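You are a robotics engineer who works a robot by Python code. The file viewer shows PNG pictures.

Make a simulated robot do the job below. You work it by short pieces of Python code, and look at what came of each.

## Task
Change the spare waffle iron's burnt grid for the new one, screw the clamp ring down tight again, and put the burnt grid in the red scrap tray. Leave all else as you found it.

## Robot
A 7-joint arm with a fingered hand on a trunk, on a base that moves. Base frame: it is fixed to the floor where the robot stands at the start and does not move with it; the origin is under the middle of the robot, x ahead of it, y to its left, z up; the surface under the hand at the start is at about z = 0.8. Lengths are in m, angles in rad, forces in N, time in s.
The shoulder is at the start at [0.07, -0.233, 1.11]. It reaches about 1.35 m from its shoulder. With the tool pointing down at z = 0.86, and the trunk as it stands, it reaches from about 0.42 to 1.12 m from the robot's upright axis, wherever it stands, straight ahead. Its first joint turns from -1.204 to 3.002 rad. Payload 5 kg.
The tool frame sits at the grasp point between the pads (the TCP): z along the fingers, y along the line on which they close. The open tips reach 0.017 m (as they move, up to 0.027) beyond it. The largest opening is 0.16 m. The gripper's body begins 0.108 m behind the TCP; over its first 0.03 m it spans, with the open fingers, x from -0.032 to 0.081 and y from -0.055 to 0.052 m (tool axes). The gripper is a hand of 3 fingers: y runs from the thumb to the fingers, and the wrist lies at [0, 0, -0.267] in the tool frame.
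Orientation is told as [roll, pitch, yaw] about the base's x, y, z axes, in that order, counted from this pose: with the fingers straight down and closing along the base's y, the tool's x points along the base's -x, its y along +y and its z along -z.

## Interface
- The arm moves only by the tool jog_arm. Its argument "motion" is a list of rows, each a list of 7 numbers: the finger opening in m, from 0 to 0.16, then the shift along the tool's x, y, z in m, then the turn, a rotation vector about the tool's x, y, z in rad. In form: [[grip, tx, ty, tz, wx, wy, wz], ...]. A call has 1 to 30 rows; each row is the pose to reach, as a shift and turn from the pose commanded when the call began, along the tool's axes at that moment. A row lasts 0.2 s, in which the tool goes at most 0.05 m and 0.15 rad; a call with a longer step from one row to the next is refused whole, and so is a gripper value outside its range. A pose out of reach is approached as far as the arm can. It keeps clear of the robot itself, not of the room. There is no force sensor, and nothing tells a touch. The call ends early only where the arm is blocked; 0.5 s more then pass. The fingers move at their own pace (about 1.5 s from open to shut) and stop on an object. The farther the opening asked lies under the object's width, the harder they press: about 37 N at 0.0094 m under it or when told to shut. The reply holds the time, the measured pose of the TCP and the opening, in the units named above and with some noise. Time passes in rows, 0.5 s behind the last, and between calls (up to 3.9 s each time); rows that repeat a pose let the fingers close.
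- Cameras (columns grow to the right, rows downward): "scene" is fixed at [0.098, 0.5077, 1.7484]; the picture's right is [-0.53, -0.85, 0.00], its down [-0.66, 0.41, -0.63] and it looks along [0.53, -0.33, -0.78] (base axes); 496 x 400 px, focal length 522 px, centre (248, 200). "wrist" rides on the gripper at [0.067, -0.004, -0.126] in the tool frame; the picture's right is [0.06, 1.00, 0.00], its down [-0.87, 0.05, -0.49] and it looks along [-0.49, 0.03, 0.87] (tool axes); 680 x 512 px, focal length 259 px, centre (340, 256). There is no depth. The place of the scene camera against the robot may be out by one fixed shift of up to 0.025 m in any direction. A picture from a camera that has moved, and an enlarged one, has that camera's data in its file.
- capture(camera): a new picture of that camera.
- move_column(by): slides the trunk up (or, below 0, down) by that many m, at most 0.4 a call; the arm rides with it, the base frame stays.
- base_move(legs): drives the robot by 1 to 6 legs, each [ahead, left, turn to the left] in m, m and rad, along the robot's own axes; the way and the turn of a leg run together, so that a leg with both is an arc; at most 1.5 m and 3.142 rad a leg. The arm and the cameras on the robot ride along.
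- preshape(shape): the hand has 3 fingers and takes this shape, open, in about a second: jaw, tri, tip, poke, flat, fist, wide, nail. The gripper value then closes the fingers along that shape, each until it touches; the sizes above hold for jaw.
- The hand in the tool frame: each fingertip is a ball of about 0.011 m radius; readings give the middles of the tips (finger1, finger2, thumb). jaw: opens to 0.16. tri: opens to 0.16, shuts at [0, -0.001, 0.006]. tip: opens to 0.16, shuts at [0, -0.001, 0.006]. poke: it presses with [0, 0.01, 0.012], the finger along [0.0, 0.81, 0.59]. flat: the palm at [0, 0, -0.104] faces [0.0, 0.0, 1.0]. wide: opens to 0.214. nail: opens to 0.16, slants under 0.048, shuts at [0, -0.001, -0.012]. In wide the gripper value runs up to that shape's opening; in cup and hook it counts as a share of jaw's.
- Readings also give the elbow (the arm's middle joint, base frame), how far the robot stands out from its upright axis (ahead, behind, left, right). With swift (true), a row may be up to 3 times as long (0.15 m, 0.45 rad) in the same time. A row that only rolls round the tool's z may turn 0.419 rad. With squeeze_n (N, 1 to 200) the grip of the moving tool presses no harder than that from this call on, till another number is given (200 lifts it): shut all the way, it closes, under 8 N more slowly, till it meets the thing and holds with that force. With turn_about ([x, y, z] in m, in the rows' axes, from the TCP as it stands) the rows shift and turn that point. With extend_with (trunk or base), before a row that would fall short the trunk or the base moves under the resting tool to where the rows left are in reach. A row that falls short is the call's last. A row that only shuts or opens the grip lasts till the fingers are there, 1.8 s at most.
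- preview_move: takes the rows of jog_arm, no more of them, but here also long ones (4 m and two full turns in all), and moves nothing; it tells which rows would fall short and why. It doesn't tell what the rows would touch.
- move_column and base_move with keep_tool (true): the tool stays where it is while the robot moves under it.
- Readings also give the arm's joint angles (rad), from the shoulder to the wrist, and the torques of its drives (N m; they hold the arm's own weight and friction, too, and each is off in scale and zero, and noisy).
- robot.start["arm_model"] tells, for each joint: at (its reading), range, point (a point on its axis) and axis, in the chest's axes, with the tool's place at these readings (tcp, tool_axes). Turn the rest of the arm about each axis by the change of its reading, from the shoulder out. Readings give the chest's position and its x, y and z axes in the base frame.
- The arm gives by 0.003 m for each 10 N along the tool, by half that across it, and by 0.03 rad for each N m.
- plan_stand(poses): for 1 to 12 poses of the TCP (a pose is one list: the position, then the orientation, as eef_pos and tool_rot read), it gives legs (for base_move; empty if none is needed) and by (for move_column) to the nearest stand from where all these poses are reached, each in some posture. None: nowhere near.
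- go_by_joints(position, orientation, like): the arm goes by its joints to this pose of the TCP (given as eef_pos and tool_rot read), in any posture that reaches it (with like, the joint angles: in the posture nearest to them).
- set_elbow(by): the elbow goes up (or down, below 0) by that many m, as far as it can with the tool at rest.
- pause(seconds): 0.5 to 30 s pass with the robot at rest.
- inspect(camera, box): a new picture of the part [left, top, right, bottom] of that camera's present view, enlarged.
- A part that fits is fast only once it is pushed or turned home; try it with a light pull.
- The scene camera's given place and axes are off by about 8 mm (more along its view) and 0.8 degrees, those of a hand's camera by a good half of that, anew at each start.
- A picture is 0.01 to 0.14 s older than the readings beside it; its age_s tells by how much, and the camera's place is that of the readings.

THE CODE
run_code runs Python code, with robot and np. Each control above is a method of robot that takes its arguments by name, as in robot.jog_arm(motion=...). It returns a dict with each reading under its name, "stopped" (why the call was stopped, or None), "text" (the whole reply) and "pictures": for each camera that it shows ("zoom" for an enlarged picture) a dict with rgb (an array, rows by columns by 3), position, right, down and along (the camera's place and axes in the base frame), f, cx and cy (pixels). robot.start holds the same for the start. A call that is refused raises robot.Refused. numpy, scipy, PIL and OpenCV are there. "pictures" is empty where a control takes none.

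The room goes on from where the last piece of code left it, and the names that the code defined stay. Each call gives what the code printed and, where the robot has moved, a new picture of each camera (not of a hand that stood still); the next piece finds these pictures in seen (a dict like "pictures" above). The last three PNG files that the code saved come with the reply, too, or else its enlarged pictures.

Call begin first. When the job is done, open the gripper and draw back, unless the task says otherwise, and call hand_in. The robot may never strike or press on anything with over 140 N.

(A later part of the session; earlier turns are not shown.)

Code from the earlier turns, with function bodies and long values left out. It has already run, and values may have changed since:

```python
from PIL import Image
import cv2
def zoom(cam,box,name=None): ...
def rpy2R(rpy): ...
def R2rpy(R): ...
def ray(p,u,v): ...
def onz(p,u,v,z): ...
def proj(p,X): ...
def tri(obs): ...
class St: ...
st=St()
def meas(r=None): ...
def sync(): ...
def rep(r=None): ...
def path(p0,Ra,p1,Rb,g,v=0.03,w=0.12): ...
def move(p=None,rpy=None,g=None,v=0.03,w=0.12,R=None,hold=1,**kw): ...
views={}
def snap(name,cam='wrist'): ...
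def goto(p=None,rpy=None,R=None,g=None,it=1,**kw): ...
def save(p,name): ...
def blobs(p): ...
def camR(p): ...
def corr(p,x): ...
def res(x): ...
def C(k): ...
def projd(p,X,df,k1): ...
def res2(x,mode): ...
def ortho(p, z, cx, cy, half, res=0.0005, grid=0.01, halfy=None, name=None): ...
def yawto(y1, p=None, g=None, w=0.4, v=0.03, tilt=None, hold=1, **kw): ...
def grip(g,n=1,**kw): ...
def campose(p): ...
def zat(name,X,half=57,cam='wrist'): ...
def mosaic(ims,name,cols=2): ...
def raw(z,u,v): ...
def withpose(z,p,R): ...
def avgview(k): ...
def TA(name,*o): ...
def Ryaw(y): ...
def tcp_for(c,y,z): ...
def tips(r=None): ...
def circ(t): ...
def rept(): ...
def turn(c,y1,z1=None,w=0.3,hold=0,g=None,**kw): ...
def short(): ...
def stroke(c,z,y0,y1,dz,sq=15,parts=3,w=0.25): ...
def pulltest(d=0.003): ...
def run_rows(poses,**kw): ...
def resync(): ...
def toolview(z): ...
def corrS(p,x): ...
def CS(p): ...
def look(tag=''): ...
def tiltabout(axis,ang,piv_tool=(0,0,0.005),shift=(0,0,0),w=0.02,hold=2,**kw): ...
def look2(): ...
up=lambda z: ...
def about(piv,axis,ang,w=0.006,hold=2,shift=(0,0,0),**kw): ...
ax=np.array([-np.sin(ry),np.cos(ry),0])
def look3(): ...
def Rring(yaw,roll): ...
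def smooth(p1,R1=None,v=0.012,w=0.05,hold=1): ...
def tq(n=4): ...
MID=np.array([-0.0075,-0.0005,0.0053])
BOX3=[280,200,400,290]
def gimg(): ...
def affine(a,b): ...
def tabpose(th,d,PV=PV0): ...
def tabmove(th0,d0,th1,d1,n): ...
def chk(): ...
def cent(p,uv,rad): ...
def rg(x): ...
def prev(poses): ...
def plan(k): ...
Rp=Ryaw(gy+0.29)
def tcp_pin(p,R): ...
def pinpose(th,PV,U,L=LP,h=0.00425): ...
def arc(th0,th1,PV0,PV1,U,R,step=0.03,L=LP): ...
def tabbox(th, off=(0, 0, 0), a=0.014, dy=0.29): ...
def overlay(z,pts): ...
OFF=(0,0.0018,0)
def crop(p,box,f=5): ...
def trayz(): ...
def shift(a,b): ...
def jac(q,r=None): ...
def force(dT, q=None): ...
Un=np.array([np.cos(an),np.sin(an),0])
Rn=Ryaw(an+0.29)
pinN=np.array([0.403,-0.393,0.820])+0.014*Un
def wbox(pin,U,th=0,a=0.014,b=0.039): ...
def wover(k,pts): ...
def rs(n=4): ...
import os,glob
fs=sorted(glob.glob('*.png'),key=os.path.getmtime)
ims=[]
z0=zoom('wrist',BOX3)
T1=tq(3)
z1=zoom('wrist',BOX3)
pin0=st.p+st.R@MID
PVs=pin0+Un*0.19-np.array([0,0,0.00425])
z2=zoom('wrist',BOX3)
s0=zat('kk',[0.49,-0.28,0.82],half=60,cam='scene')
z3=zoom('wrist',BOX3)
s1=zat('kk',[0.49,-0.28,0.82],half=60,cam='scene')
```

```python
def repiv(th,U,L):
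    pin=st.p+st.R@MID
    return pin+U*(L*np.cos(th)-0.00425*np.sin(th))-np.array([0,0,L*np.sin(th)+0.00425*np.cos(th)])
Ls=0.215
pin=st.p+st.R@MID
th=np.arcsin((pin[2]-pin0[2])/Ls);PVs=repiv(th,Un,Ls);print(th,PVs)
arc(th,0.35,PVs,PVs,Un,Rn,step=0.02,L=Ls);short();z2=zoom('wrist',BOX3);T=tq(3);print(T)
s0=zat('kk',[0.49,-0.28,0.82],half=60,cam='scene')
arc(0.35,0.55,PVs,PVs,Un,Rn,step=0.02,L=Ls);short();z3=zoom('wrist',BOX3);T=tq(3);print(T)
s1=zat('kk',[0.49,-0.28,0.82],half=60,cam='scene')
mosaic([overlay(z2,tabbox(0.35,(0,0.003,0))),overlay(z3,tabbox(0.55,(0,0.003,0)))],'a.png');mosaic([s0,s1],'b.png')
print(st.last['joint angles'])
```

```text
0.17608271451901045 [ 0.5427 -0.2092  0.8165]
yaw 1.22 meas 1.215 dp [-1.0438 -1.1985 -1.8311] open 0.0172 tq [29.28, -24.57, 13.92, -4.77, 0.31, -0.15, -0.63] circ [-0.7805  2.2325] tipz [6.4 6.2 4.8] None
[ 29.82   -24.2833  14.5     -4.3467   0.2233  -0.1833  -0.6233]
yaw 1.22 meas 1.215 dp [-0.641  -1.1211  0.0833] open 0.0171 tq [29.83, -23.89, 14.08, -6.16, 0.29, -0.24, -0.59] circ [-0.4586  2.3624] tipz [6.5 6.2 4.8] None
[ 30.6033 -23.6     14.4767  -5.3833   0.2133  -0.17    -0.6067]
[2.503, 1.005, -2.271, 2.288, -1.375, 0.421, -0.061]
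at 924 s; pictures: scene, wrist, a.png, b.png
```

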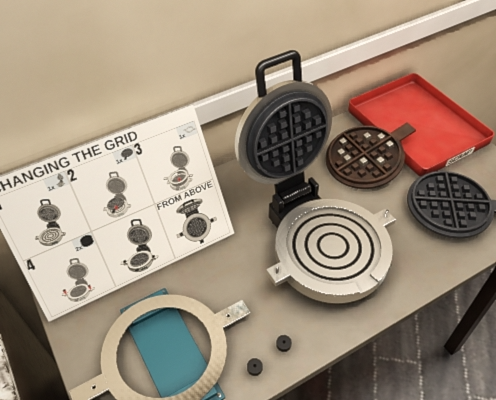

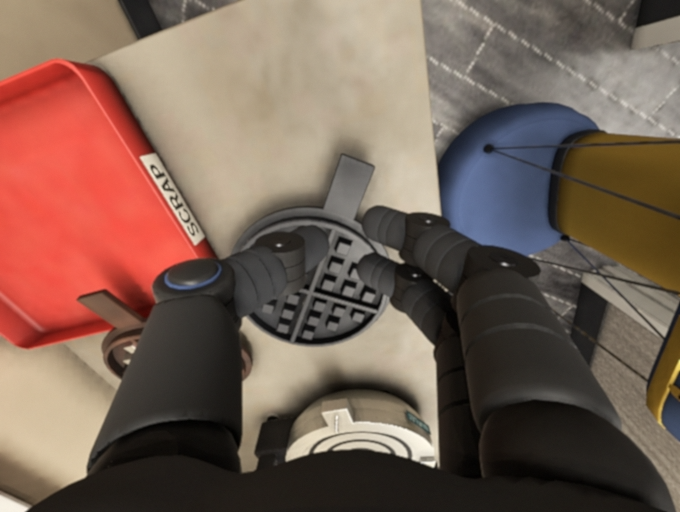

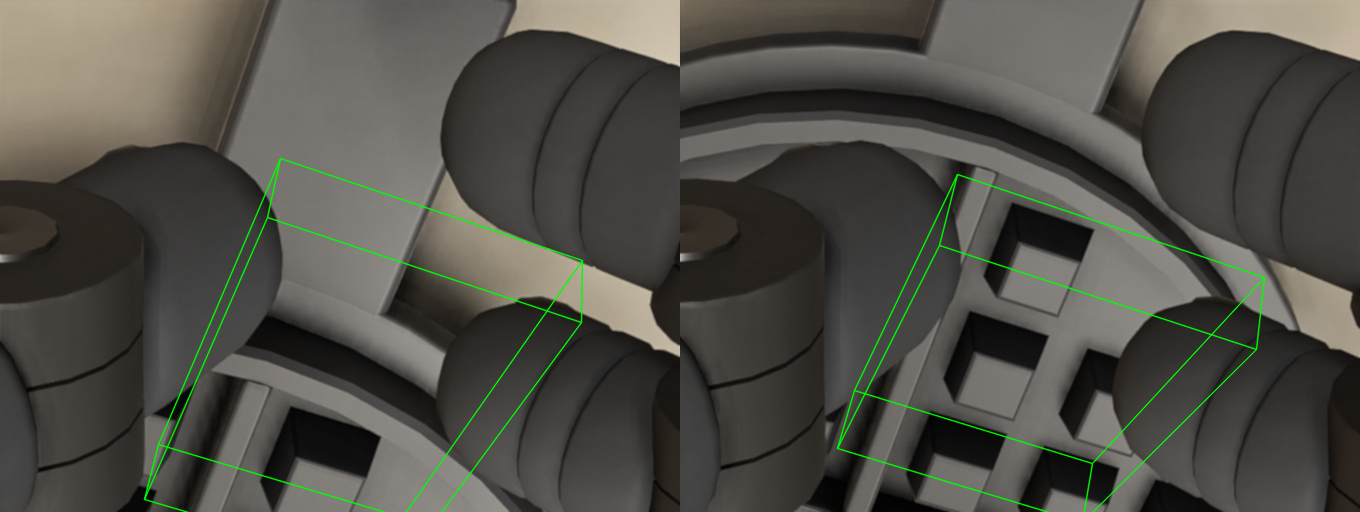

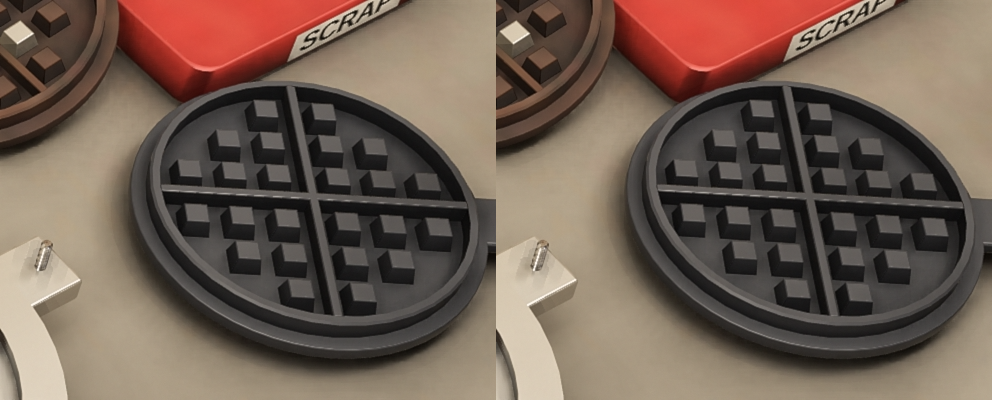

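```python
pinN2=pinN+Un*0.008
move(tcp_pin(pinN2+[0,0,0.10],Rn),g=0.06,v=0.02,hold=2);print(rs(3))
Vn=np.cross([0,0,1],Un)
ks=[]
for i,d in enumerate([Vn*0.04+[0,0,0.05],-Vn*0.04+[0,0,0.05],-Un*0.04+[0,0,0.03],np.array([0,0,0.03])]):
    move(tcp_pin(pinN2+d,Rn),g=0.10 if i<2 else 0.06,v=0.02,hold=3)
    zat('m%d'%i,pinN2+Un*0.01,half=57);ks.append('m%d'%i);print(views['m%d'%i]['eef'][0]-st.p)
mosaic([wover(k,wbox(pinN2,Un)) for k in ks],'a.png')
```

```text
[-0.0003 -0.0013 -0.0002]
[ 0.0003 -0.0004  0.0009]
[ 0.0002 -0.0002 -0.0018]
[-0.0011 -0.0007 -0.0018]
[-0.0002  0.0003 -0.002 ]
at 932 s; pictures: scene, wrist, a.png
```

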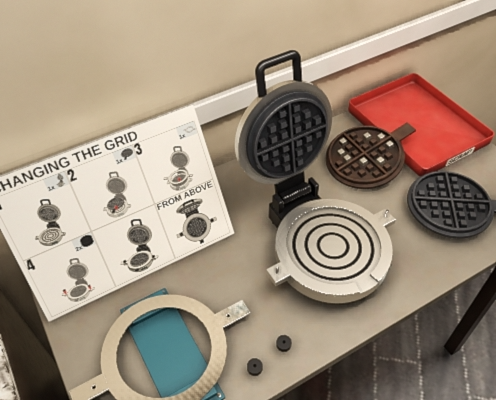

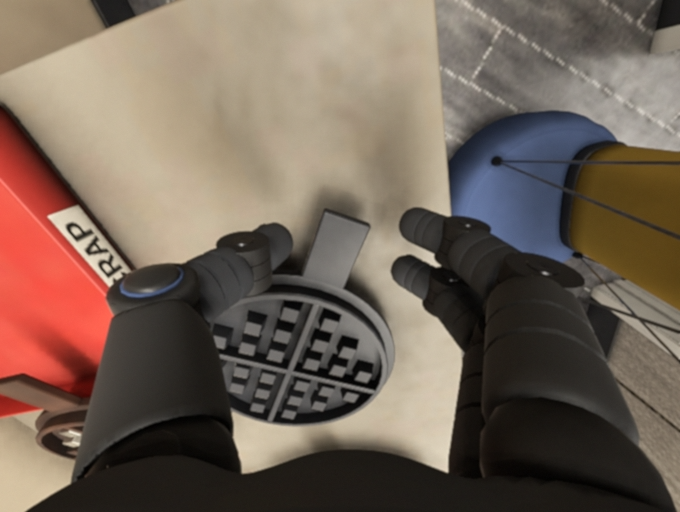

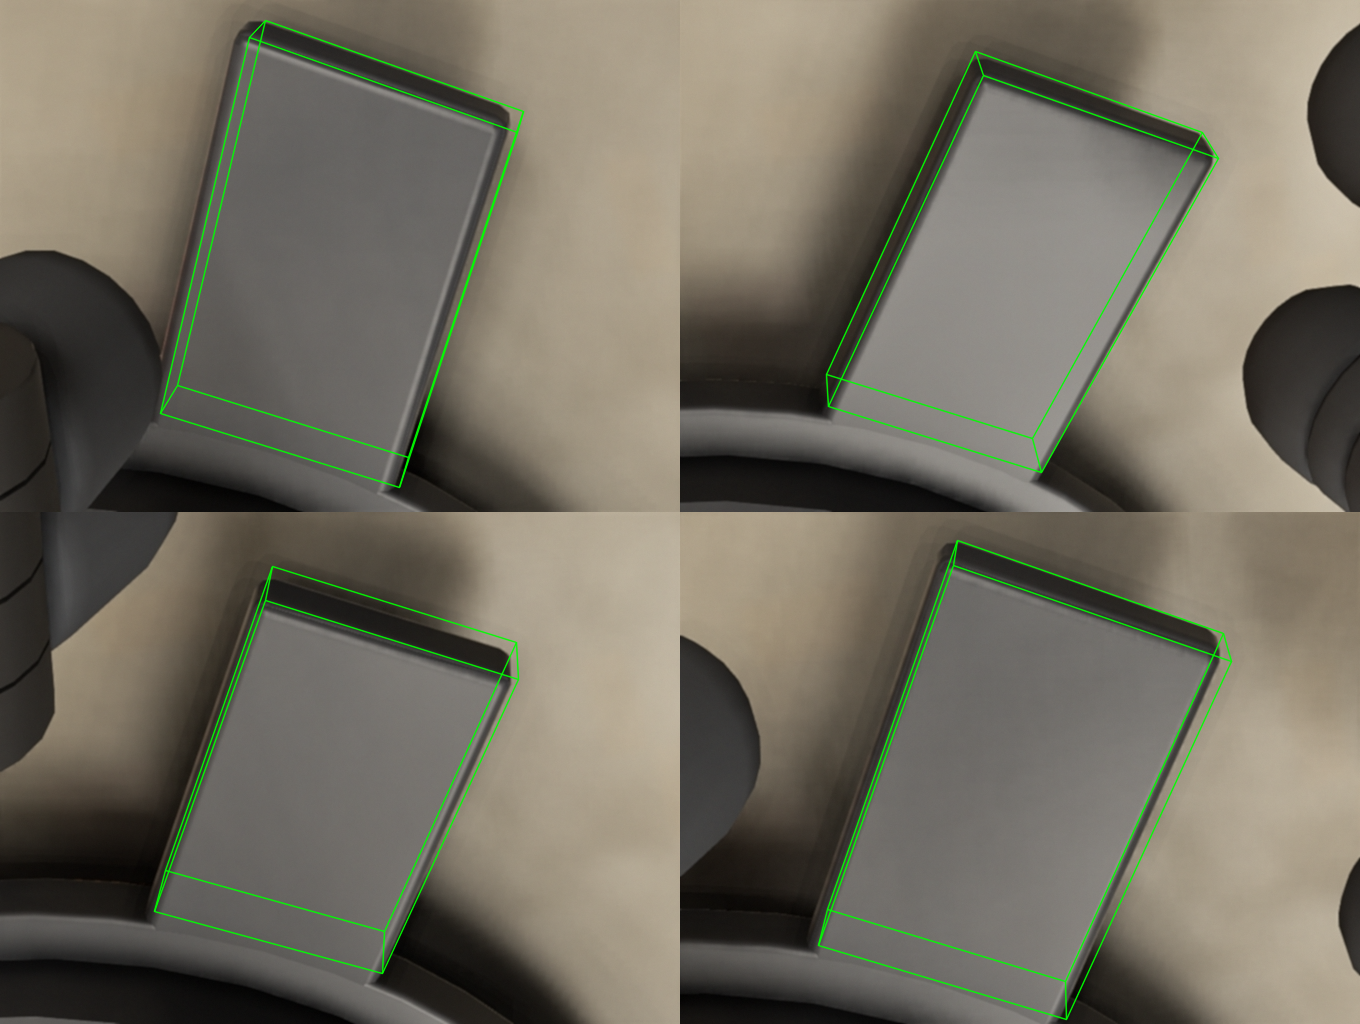

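```python
def prof(v,z,c,U,half=0.03,lo=0.0,hi=0.025,res=0.0001):
    V=np.cross([0,0,1],U);l=np.arange(-half,half,res);s_=np.linspace(lo,hi,30)
    X=np.array([c[0],c[1],z])+s_[:,None,None]*U+l[None,:,None]*V
    uv=proj(v,X).astype(np.float32)-0.5
    g=cv2.remap(v['rgb'].mean(2).astype(np.float32),uv[...,0],uv[...,1],cv2.INTER_LINEAR)
    return l,g.mean(0)
import matplotlib;matplotlib.use('Agg');import matplotlib.pyplot as plt
fig,ax=plt.subplots(2,1,figsize=(12,8));ims=[]
for rep in range(2):
  for j,sg in enumerate((1,0,-1) if rep==0 else (-1,0,1)):
    move(tcp_pin(pinN2+Vn*0.065*sg+[0,0,0.045]-Un*0.01,Rn),g=0.06 if sg==0 else 0.0,v=0.02,hold=3,squeeze_n=20)
    k='q%d%d'%(rep,sg);zat(k,pinN2+Un*0.01,half=57);print(k,views[k]['eef'][0]-st.p)
    l,g=prof(avgview(k),0.8245,pinN2,Un);ax[rep].plot(l*1000,g,label=k)
    if rep==0: ims.append(wover(k,wbox(pinN2,Un)))
for a_ in ax: a_.legend();a_.grid();a_.set_xticks(range(-30,31,2))
plt.savefig('b.png');mosaic(ims,'a.png')
```

```text
Traceback (most recent call last):
  File "code115", line 7, in <module>
    import matplotlib;matplotlib.use('Agg');import matplotlib.pyplot as plt
    ^^^^^^^^^^^^^^^^^
ModuleNotFoundError: No module named 'matplotlib'
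at 932 s; pictures: none, as the robot has not moved
```

```python
def plot(curves,name=None,W=1200,H=400):
    im=np.full((H,W,3),255,np.uint8);cols=[(255,0,0),(0,150,0),(0,0,255),(200,120,0),(150,0,150),(0,150,150)]
    x0=min(c[0].min() for c in curves);x1=max(c[0].max() for c in curves);y0=min(c[1].min() for c in curves);y1=max(c[1].max() for c in curves)
    for t in np.arange(np.ceil(x0/2)*2,x1,2):
        u=int((t-x0)/(x1-x0)*W);cv2.line(im,(u,0),(u,H),(220,220,220),1);cv2.putText(im,'%d'%t,(u,H-3),0,0.4,(0,0,0),1)
    for (x,y),c in zip(curves,cols):
        P=np.c_[(x-x0)/(x1-x0)*W,H-15-(y-y0)/(y1-y0+1e-9)*(H-25)].astype(np.int32);cv2.polylines(im,[P],False,c,1,cv2.LINE_AA)
    if name: Image.fromarray(im).save(name)
    return im
ims=[];pl=[]
for rep in range(2):
  cs={}
  for j,sg in enumerate((1,0,-1) if rep==0 else (-1,0,1)):
    move(tcp_pin(pinN2+Vn*0.065*sg+[0,0,0.045]-Un*0.02,Rn),g=0.06,v=0.02,hold=3)
    k='q%d%d'%(rep,sg);zat(k,pinN2+Un*0.01,half=57);print(k,views[k]['eef'][0]-st.p)
    l,g=prof(avgview(k),0.8245,pinN2,Un,lo=-0.008,hi=0.01);cs[sg]=(l*1000,g)
    if rep==0: ims.append(wover(k,wbox(pinN2,Un)))
  pl.append(plot([cs[1],cs[0],cs[-1]]))
mosaic(pl,'b.png',1);mosaic(ims,'a.png')
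```

```text
q01 [-0.0002  0.0009 -0.001 ]
q00 [ 0.0003 -0.      0.0009]
q0-1 [-0.002  -0.0003  0.001 ]
q1-1 [-0.002  -0.0002  0.0009]
q10 [ 0.0006 -0.0007  0.0012]
q11 [ 0.0011  0.0005 -0.0008]
at 941 s; pictures: scene, wrist, b.png, a.png
```

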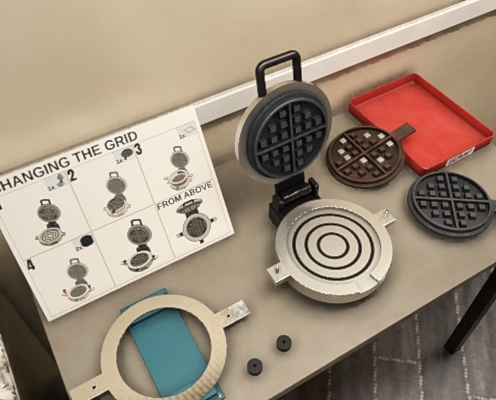

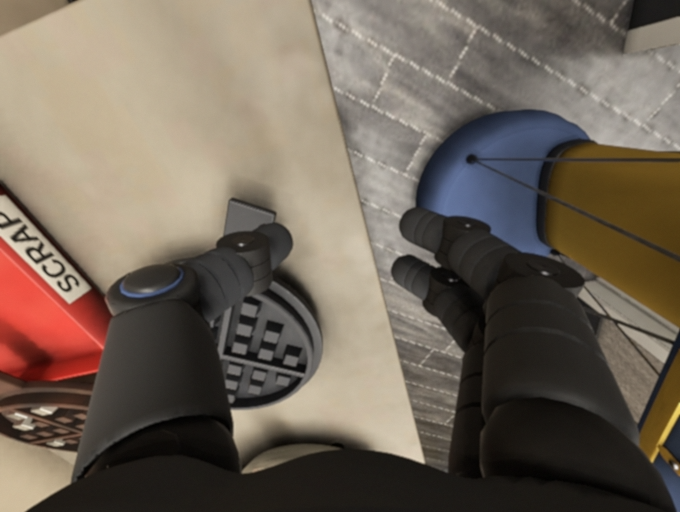

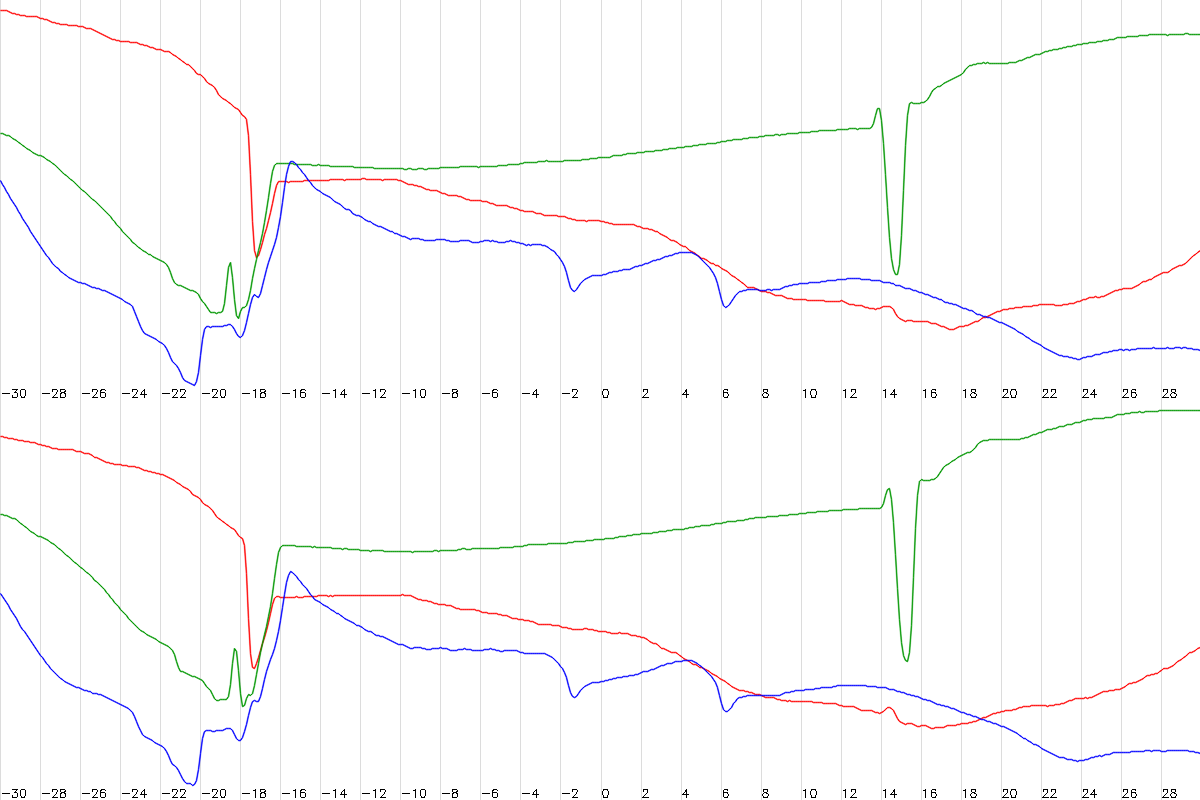

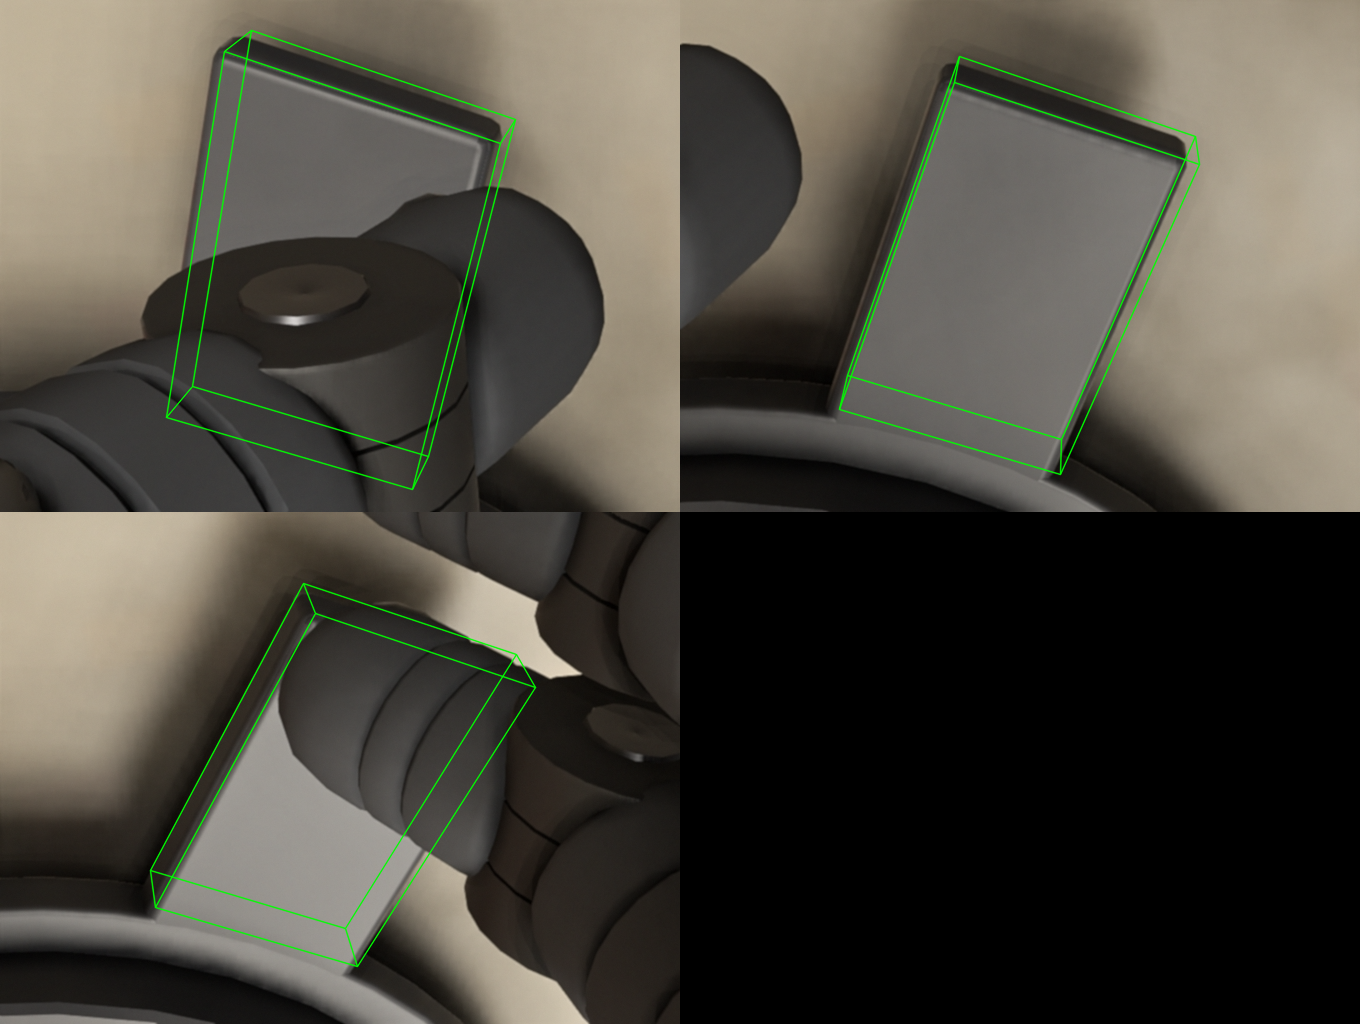

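```python
pinN3=pinN2-0.001*Vn-0.001*Un;pinN3[2]=0.8213
tgt=tcp_pin(pinN3,Rn)+Rn@np.array([0,-0.0025,0])
move(tgt+[0,0,0.035],g=0.05,v=0.02);move(tgt+[0,0,0.004],g=0.045,v=0.01,hold=2);print(rs(4))
move(tgt,v=0.002,hold=2);print(rs(4));move(tgt,v=0.002,hold=2);T1=tq(3);short()
OF=(0,0.0025,0)
z0=zoom('wrist',BOX3)
grip(0.0,2,squeeze_n=10);z1=zoom('wrist',BOX3);print(tips())
grip(0.0,3,squeeze_n=20);z2=zoom('wrist',BOX3);print(tips());print(force(tq(3)-T1));short()
z3=zoom('wrist',BOX3);print(tips())
mosaic([overlay(z,tabbox(0,OF,a=0.0125)) for z in (z0,z1,z2,z3)],'a.png')
```

```text
[ 0.0025 -0.0011  0.    ]
[-0.002   0.0005 -0.0002]
yaw 1.22 meas 1.214 dp [-0.3992  0.1574 -0.8   ] open 0.0443 tq [31.24, -22.65, 14.0, -2.24, 0.12, -0.16, -0.63] circ [0.1811 0.7894] tipz [6.1 6.8 4.8] None
[[ 0.0153  0.014   0.0075]
 [-0.015   0.0275  0.0071]
 [-0.0001 -0.0268  0.0049]]
[[ 0.0148  0.0036  0.004 ]
 [-0.0143  0.0257  0.0069]
 [-0.0001 -0.0235  0.0038]]
[ 0.1454 -0.9321 -1.6838]
yaw 1.22 meas 1.214 dp [-0.2992  0.0574 -1.2   ] open 0.0181 tq [30.91, -23.2, 15.17, -2.08, 0.51, -0.1, -0.7] circ [-10.3613   0.6776] tipz [4.  6.9 4.2] None
[[ 0.0148  0.0036  0.004 ]
 [-0.0143  0.0257  0.0069]
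 [ 0.0003 -0.0223  0.0042]]
at 955 s; pictures: scene, wrist, a.png
```

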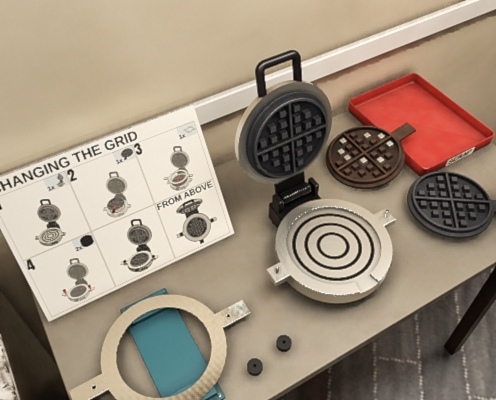

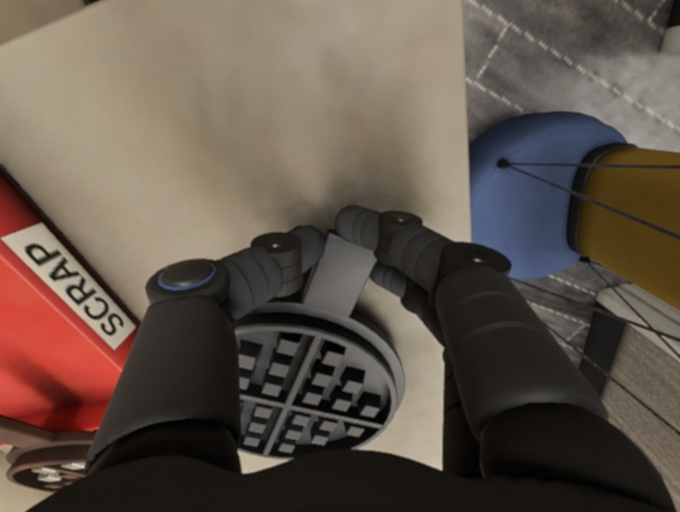

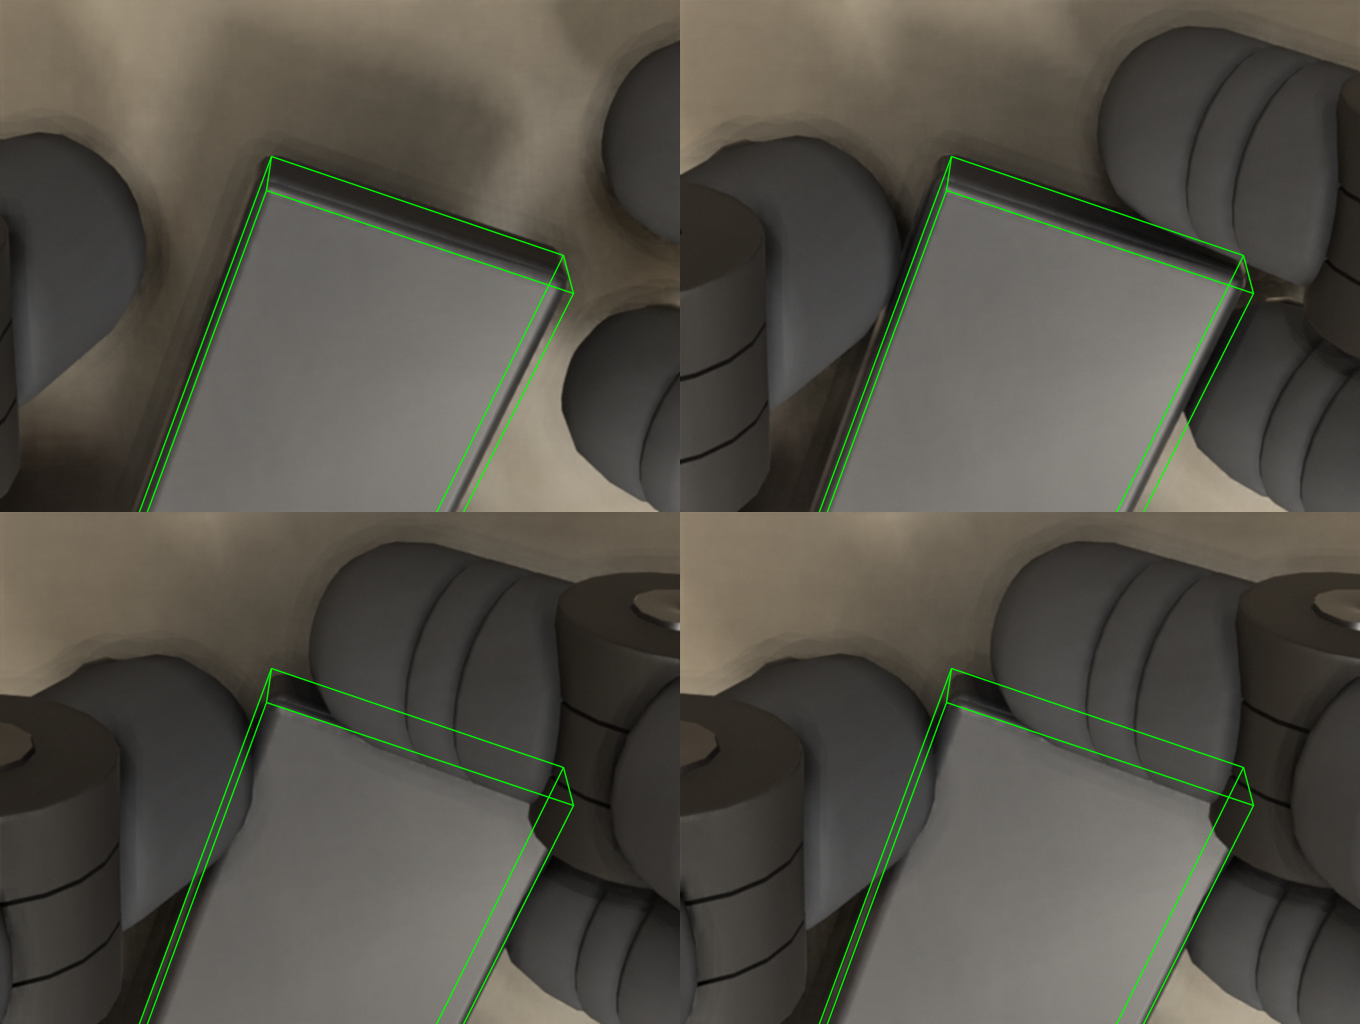

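```python
pin0=st.p+st.R@MID;Ls=0.2;PVs=repiv(0,Un,Ls);OF=(-0.0007,0.003,0);ims=[];th=0;ZZ=[z3]
for t in (0.04,0.08,0.13,0.18):
    arc(th,t,PVs,PVs,Un,Rn,step=0.012,L=Ls);th=t;z=zoom('wrist',BOX3);ZZ.append(z);ims.append(overlay(z,tabbox(t,OF,a=0.0125)))
    print(t,force(tq(2)-T1),tips().ravel(),st.last['opening'])
mosaic(ims,'a.png')
zs=zat('stand',pinN3+Un*0.06-[0,0,0.01],half=80);save(zs,'b.png')
```

```text
0.04 [-0.1381  0.249  -3.0008] [ 0.0148  0.0036  0.004  -0.0143  0.0257  0.0069  0.0003 -0.0223  0.0042] 0.018
0.08 [-0.1529  0.2216 -3.9236] [ 0.0146  0.0055  0.0048 -0.0143  0.0257  0.0069  0.0003 -0.0223  0.0042] 0.0175
0.13 [-0.4874 -0.2185 -3.607 ] [ 0.0146  0.0055  0.0048 -0.0143  0.0257  0.0069  0.0003 -0.0223  0.0042] 0.0174
0.18 [-0.1495 -0.0009 -4.2561] [ 0.0146  0.0055  0.0048 -0.0153  0.026   0.0064  0.0003 -0.0223  0.0042] 0.0175
at 965 s; pictures: scene, wrist, a.png, b.png
```

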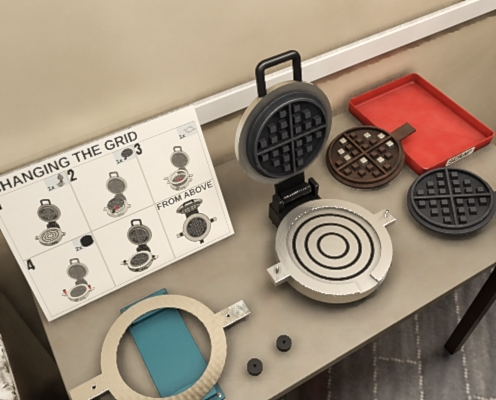

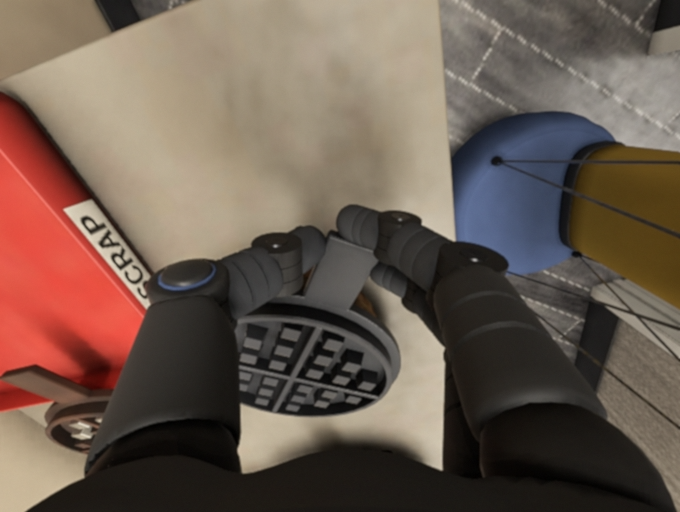

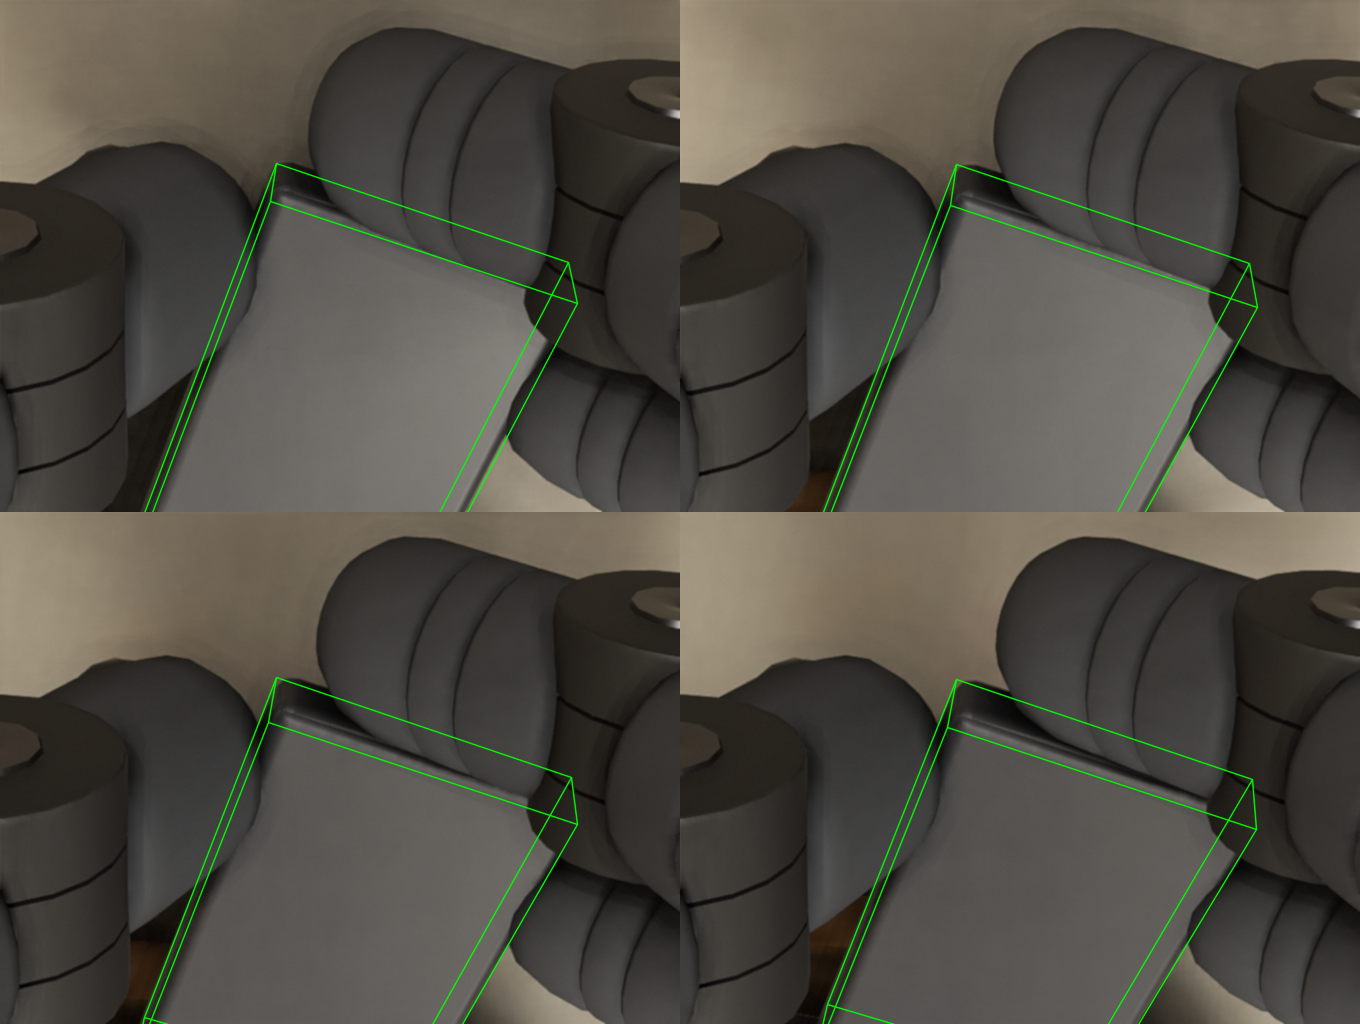

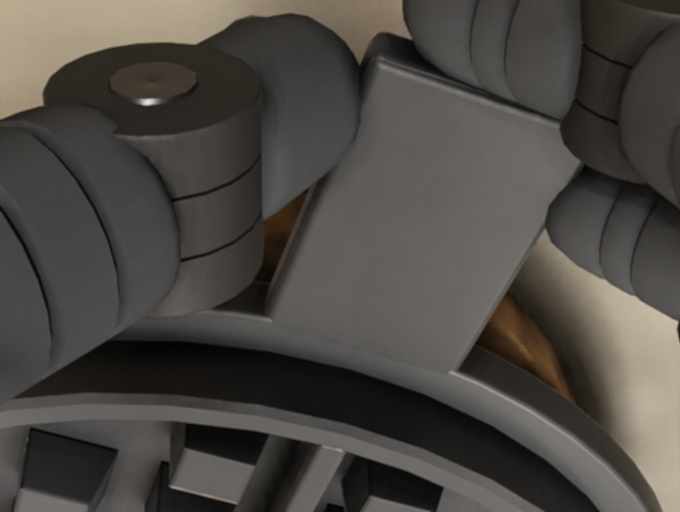

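```python
v=avgview('stand')
for zt in (0.803,0.816):
    P=[onz(v,u_,v_,zt) for u_,v_ in ((510,293),(545,340),(570,397))]
    print(zt,[np.round(np.linalg.norm(p[:2]-np.array([0.4916,-0.2756])),4) for p in P])
ims=[]
for t in (0.22,0.26,0.30,0.35):
    arc(th,t,PVs,PVs,Un,Rn,step=0.012,L=Ls);th=t;z=zoom('wrist',BOX3);ZZ.append(z);ims.append(overlay(z,tabbox(t,OF,a=0.0125)))
    F=force(tq(2)-T1);print(t,F,F@Un,tips().ravel(),st.last['opening'])
    if abs(F@Un)>2 or tips()[1,1]<0.0235: break
mosaic(ims,'a.png')
save(zat('kk',[0.49,-0.28,0.82],half=60,cam='scene'),'b.png')
```

```text
0.803 [np.float64(0.0736), np.float64(0.0732), np.float64(0.0734)]
0.816 [np.float64(0.0794), np.float64(0.0774), np.float64(0.0751)]
0.22 [-0.4811 -0.2489 -3.4559] -0.48832748606023724 [ 0.0146  0.0055  0.0048 -0.0153  0.026   0.0064  0.0003 -0.0223  0.0042] 0.0175
0.26 [-0.6021 -0.0526 -3.9404] -0.40437614853436615 [ 0.0146  0.0055  0.0048 -0.0153  0.026   0.0064  0.0003 -0.0223  0.0042] 0.0175
0.3 [-0.6302 -0.0591 -3.8919] -0.4264165071658442 [ 0.0146  0.0055  0.0048 -0.0153  0.026   0.0064  0.0003 -0.0223  0.0042] 0.0175
0.35 [-0.4808  0.2141 -4.3307] -0.11837717205885574 [ 0.015   0.0042  0.0047 -0.0153  0.026   0.0064  0.0003 -0.0223  0.0042] 0.0174
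at 974 s; pictures: scene, wrist, a.png, b.png
```

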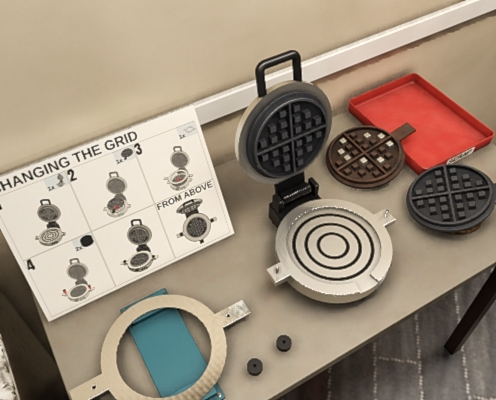

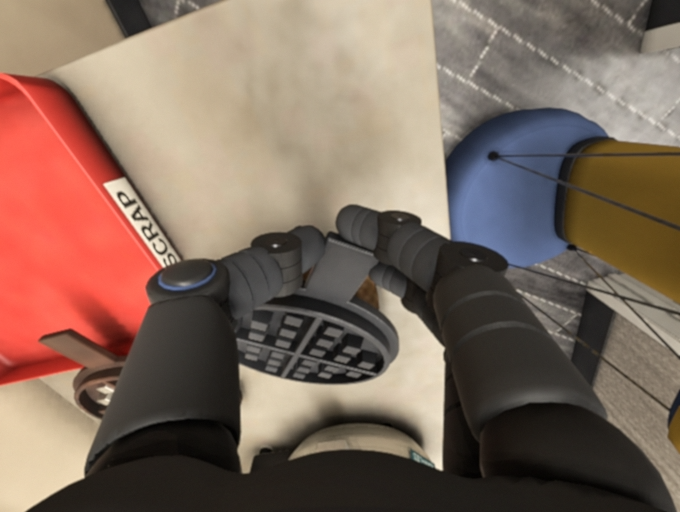

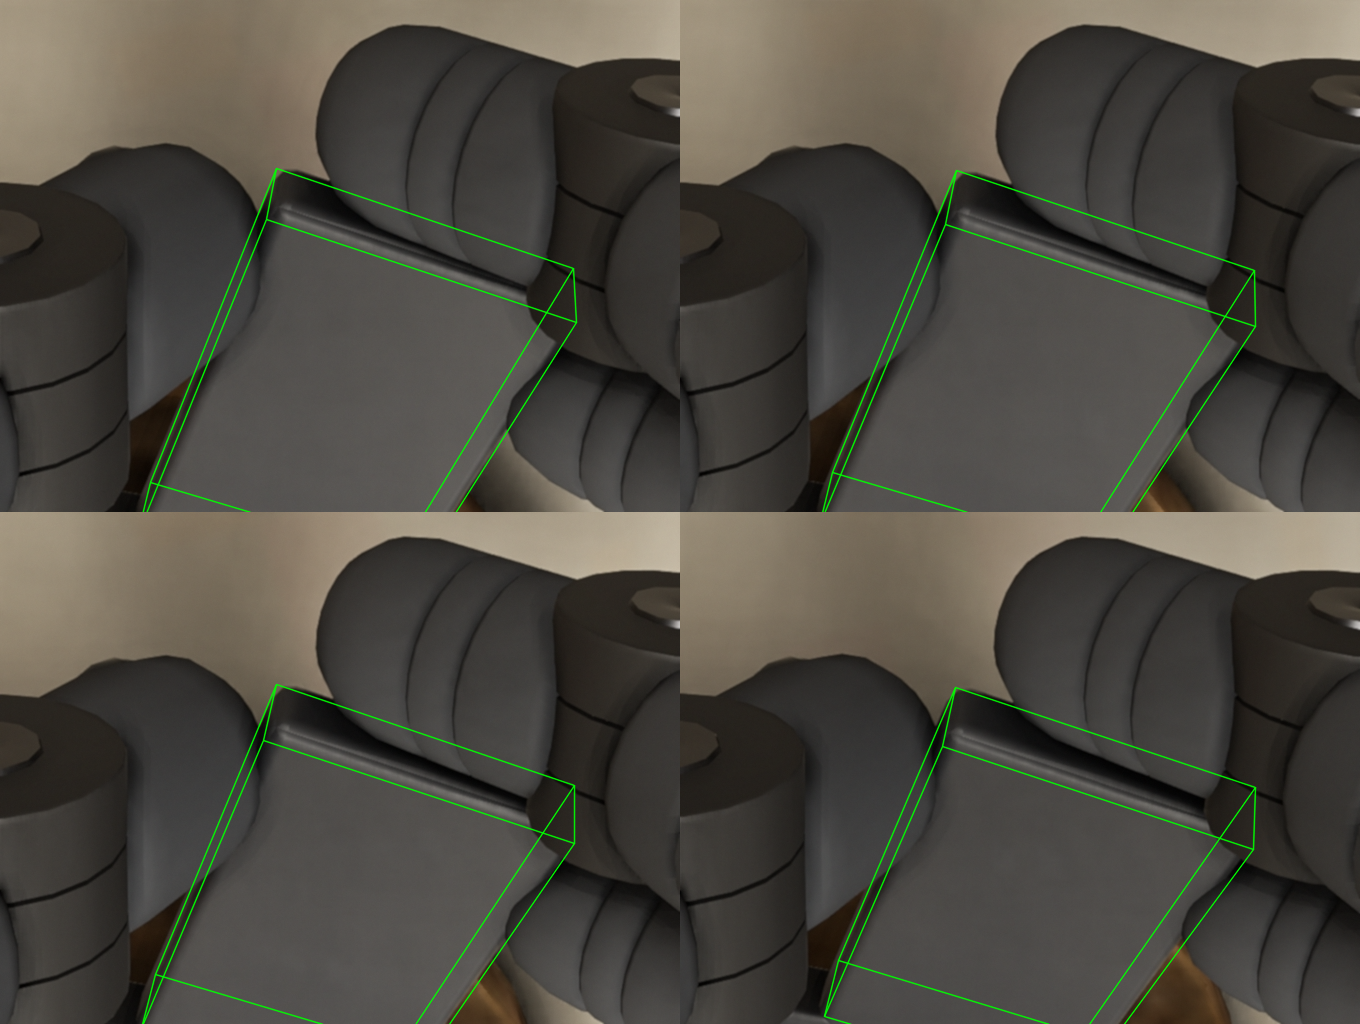

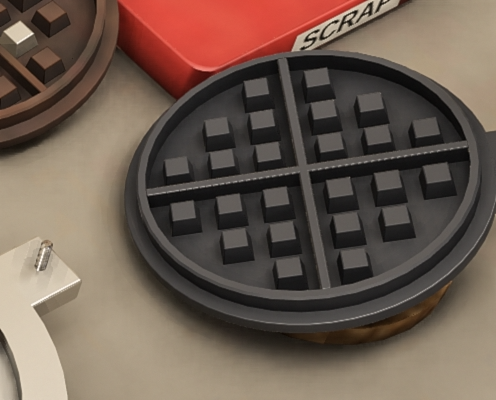

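```python
ims=[]
def stepto(t,PV,L,U,R,Tref=None,ov=True):
    global th
    arc(th,t,PV,PV,U,R,step=0.015,L=L);th=t;z=zoom('wrist',BOX3);ZZ.append(z)
    ims.append(overlay(z,tabbox(t,OF,a=0.0125)))
    T=tq(2);print(t,T,tips().ravel(),st.last['opening'],(np.array(st.last['eef_pos'])-st.p)*1000)
    return T
stepto(0.42,PVs,Ls,Un,Rn);stepto(0.5,PVs,Ls,Un,Rn)
Lt=0.2305;PVt=repiv(th,Un,Lt);print(PVt)
stepto(0.62,PVt,Lt,Un,Rn);stepto(0.76,PVt,Lt,Un,Rn)
mosaic(ims,'a.png');print(st.last['joint angles'])
save(zat('kk',[0.50,-0.26,0.84],half=60,cam='scene'),'b.png')
```

```text
0.42 [ 32.56  -23.8    15.51   -5.26    0.095  -0.22   -0.605] [ 0.0149  0.0051  0.0048 -0.0153  0.026   0.0064  0.0003 -0.0223  0.0042] 0.0174 [-0.403   0.4914 -0.9827]
0.5 [ 32.62  -23.605  15.44   -5.825  -0.025  -0.185  -0.695] [ 0.0145  0.0057  0.0055 -0.0153  0.026   0.0064  0.0003 -0.0223  0.0042] 0.0173 [-1.0599  1.4768 -0.3648]
[ 0.5553 -0.1966  0.8024]
0.62 [ 34.035 -22.685  16.05   -6.605   0.27   -0.265  -0.58 ] [ 0.0145  0.0057  0.0055 -0.0153  0.026   0.0064  0.0003 -0.0223  0.0042] 0.0173 [ 0.5433  1.4049 -1.1151]
0.76 [ 34.09  -22.2    15.72   -7.42    0.475  -0.255  -0.61 ] [ 0.0149  0.0009  0.0048 -0.0153  0.026   0.0064  0.0003 -0.0223  0.0042] 0.0175 [0.9155 0.8473 0.0955]
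[2.501, 0.923, -2.232, 2.234, -1.363, 0.482, -0.038]
at 985 s; pictures: scene, wrist, a.png, b.png
```

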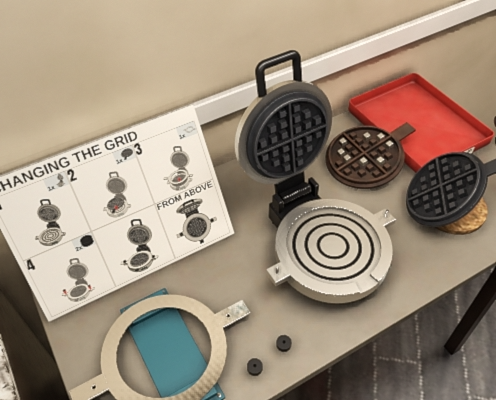

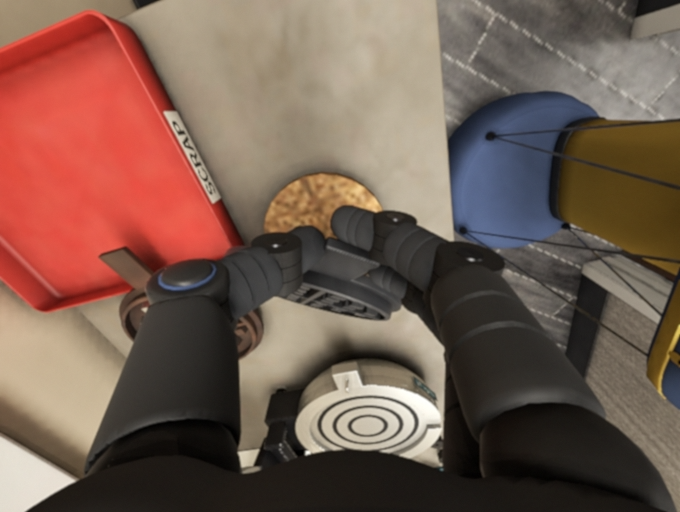

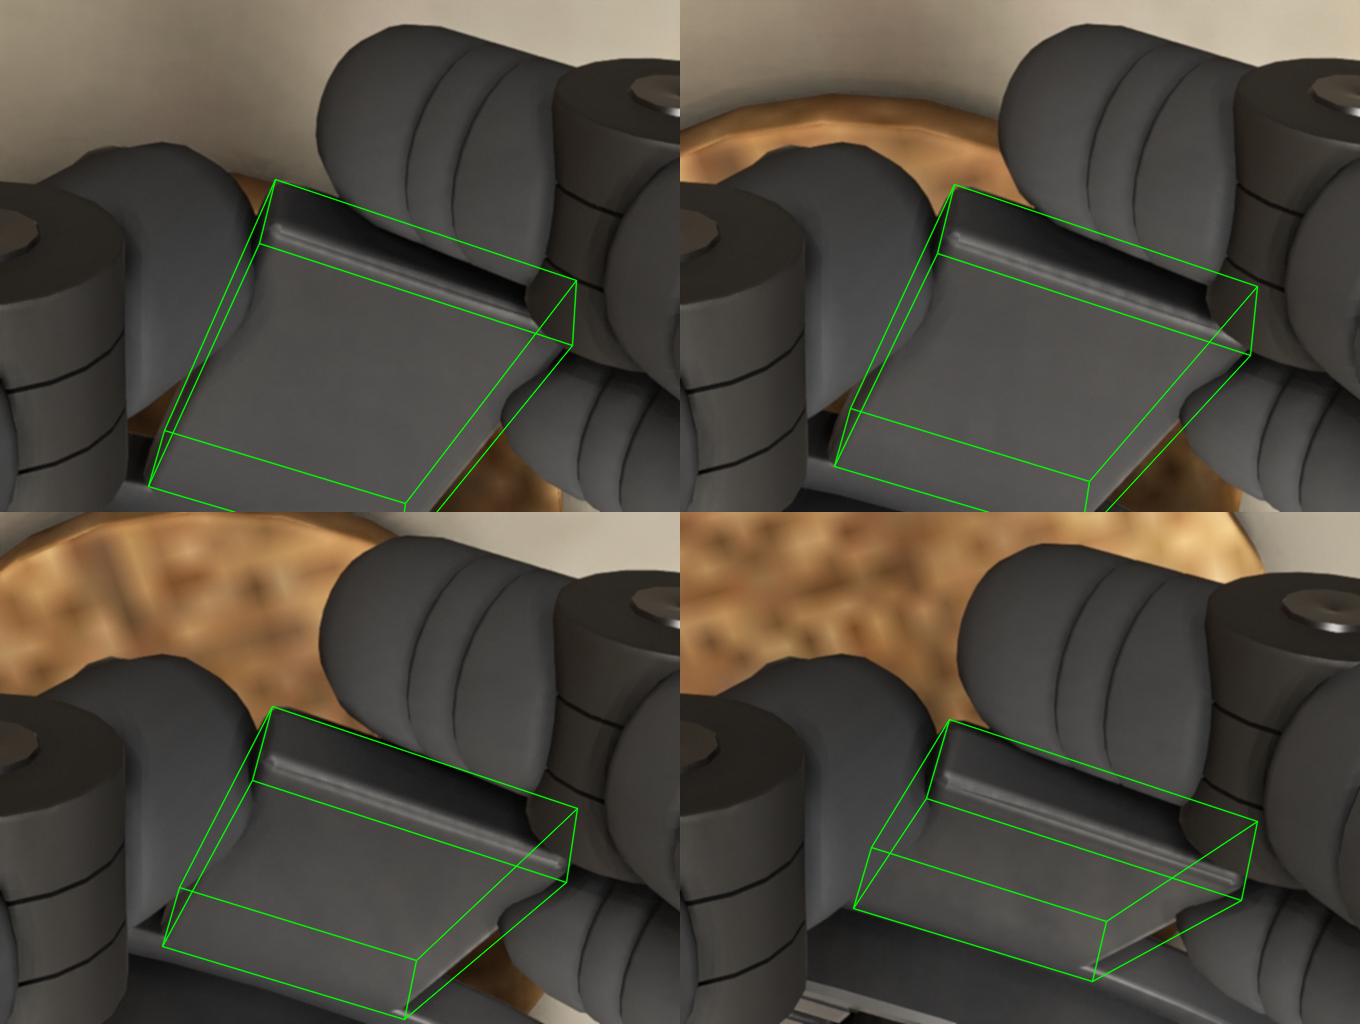

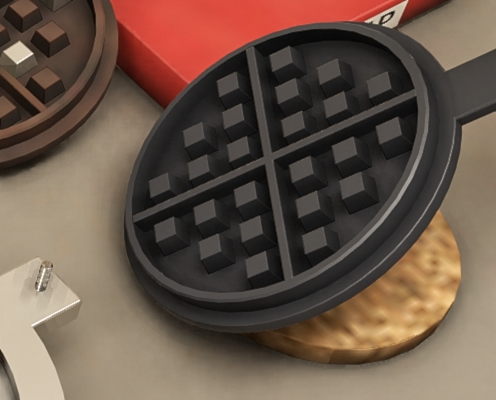

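```python
ims=[]
grip(0.0,2,squeeze_n=28);print(tips().ravel());ims.append(overlay(zoom('wrist',BOX3),tabbox(th,OF,a=0.0125)))
print(prev([(tcp_pin(pinpose(t,PVt,Un,Lt),Rn),Rn) for t in (1.0,1.57)]+[(np.array([0.555,-0.2,1.15]),Rn),(np.array([0.53,-0.15,1.15]),Rp),(np.array([0.5,0.05,1.15]),Rp)]))
p_before=st.p.copy()
r=robot.move_column(by=0.15,keep_tool=True);st.last=r;print(r['stopped'],r['joint angles'])
print(rs(4));ims.append(overlay(zoom('wrist',BOX3),tabbox(th,OF,a=0.0125)))
move(p_before,v=0.002,hold=2);print(tq(2))
stepto(0.95,PVt,Lt,Un,Rn);stepto(1.15,PVt,Lt,Un,Rn)
mosaic(ims,'a.png');print(st.last['joint angles'])
```

```text
[ 0.0159 -0.0001  0.0028 -0.0153  0.026   0.0064 -0.0006 -0.0211  0.0035]
every row is in reach
fingertips at the last pose, as now bent (base frame): [[0.486, 0.048, 1.146], [0.508, 0.081, 1.143], [0.506, 0.031, 1.145]]
None [2.292, 0.937, -2.323, 2.285, -1.206, 0.206, 0.012]
[ 0.0005  0.0011 -0.    ]
[ 37.835 -17.915  15.775  -2.79   -0.16   -0.195  -0.62 ]
0.95 [ 39.755 -17.79   15.99   -4.35    0.28   -0.355  -0.6  ] [ 0.0152 -0.0032  0.0016 -0.0154  0.0269  0.0049 -0.0006 -0.0211  0.0035] 0.0172 [-0.2609  0.5724  0.1081]
1.15 [ 41.06  -14.925  15.975  -5.47    0.505  -0.275  -0.66 ] [ 0.0148 -0.0074  0.0009 -0.0154  0.0269  0.0049 -0.0002 -0.0197  0.0035] 0.0161 [-1.9404  0.3523 -0.6557]
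[2.288, 0.805, -2.236, 2.203, -1.204, 0.311, 0.075]
at 1001 s; pictures: scene, wrist, a.png
```

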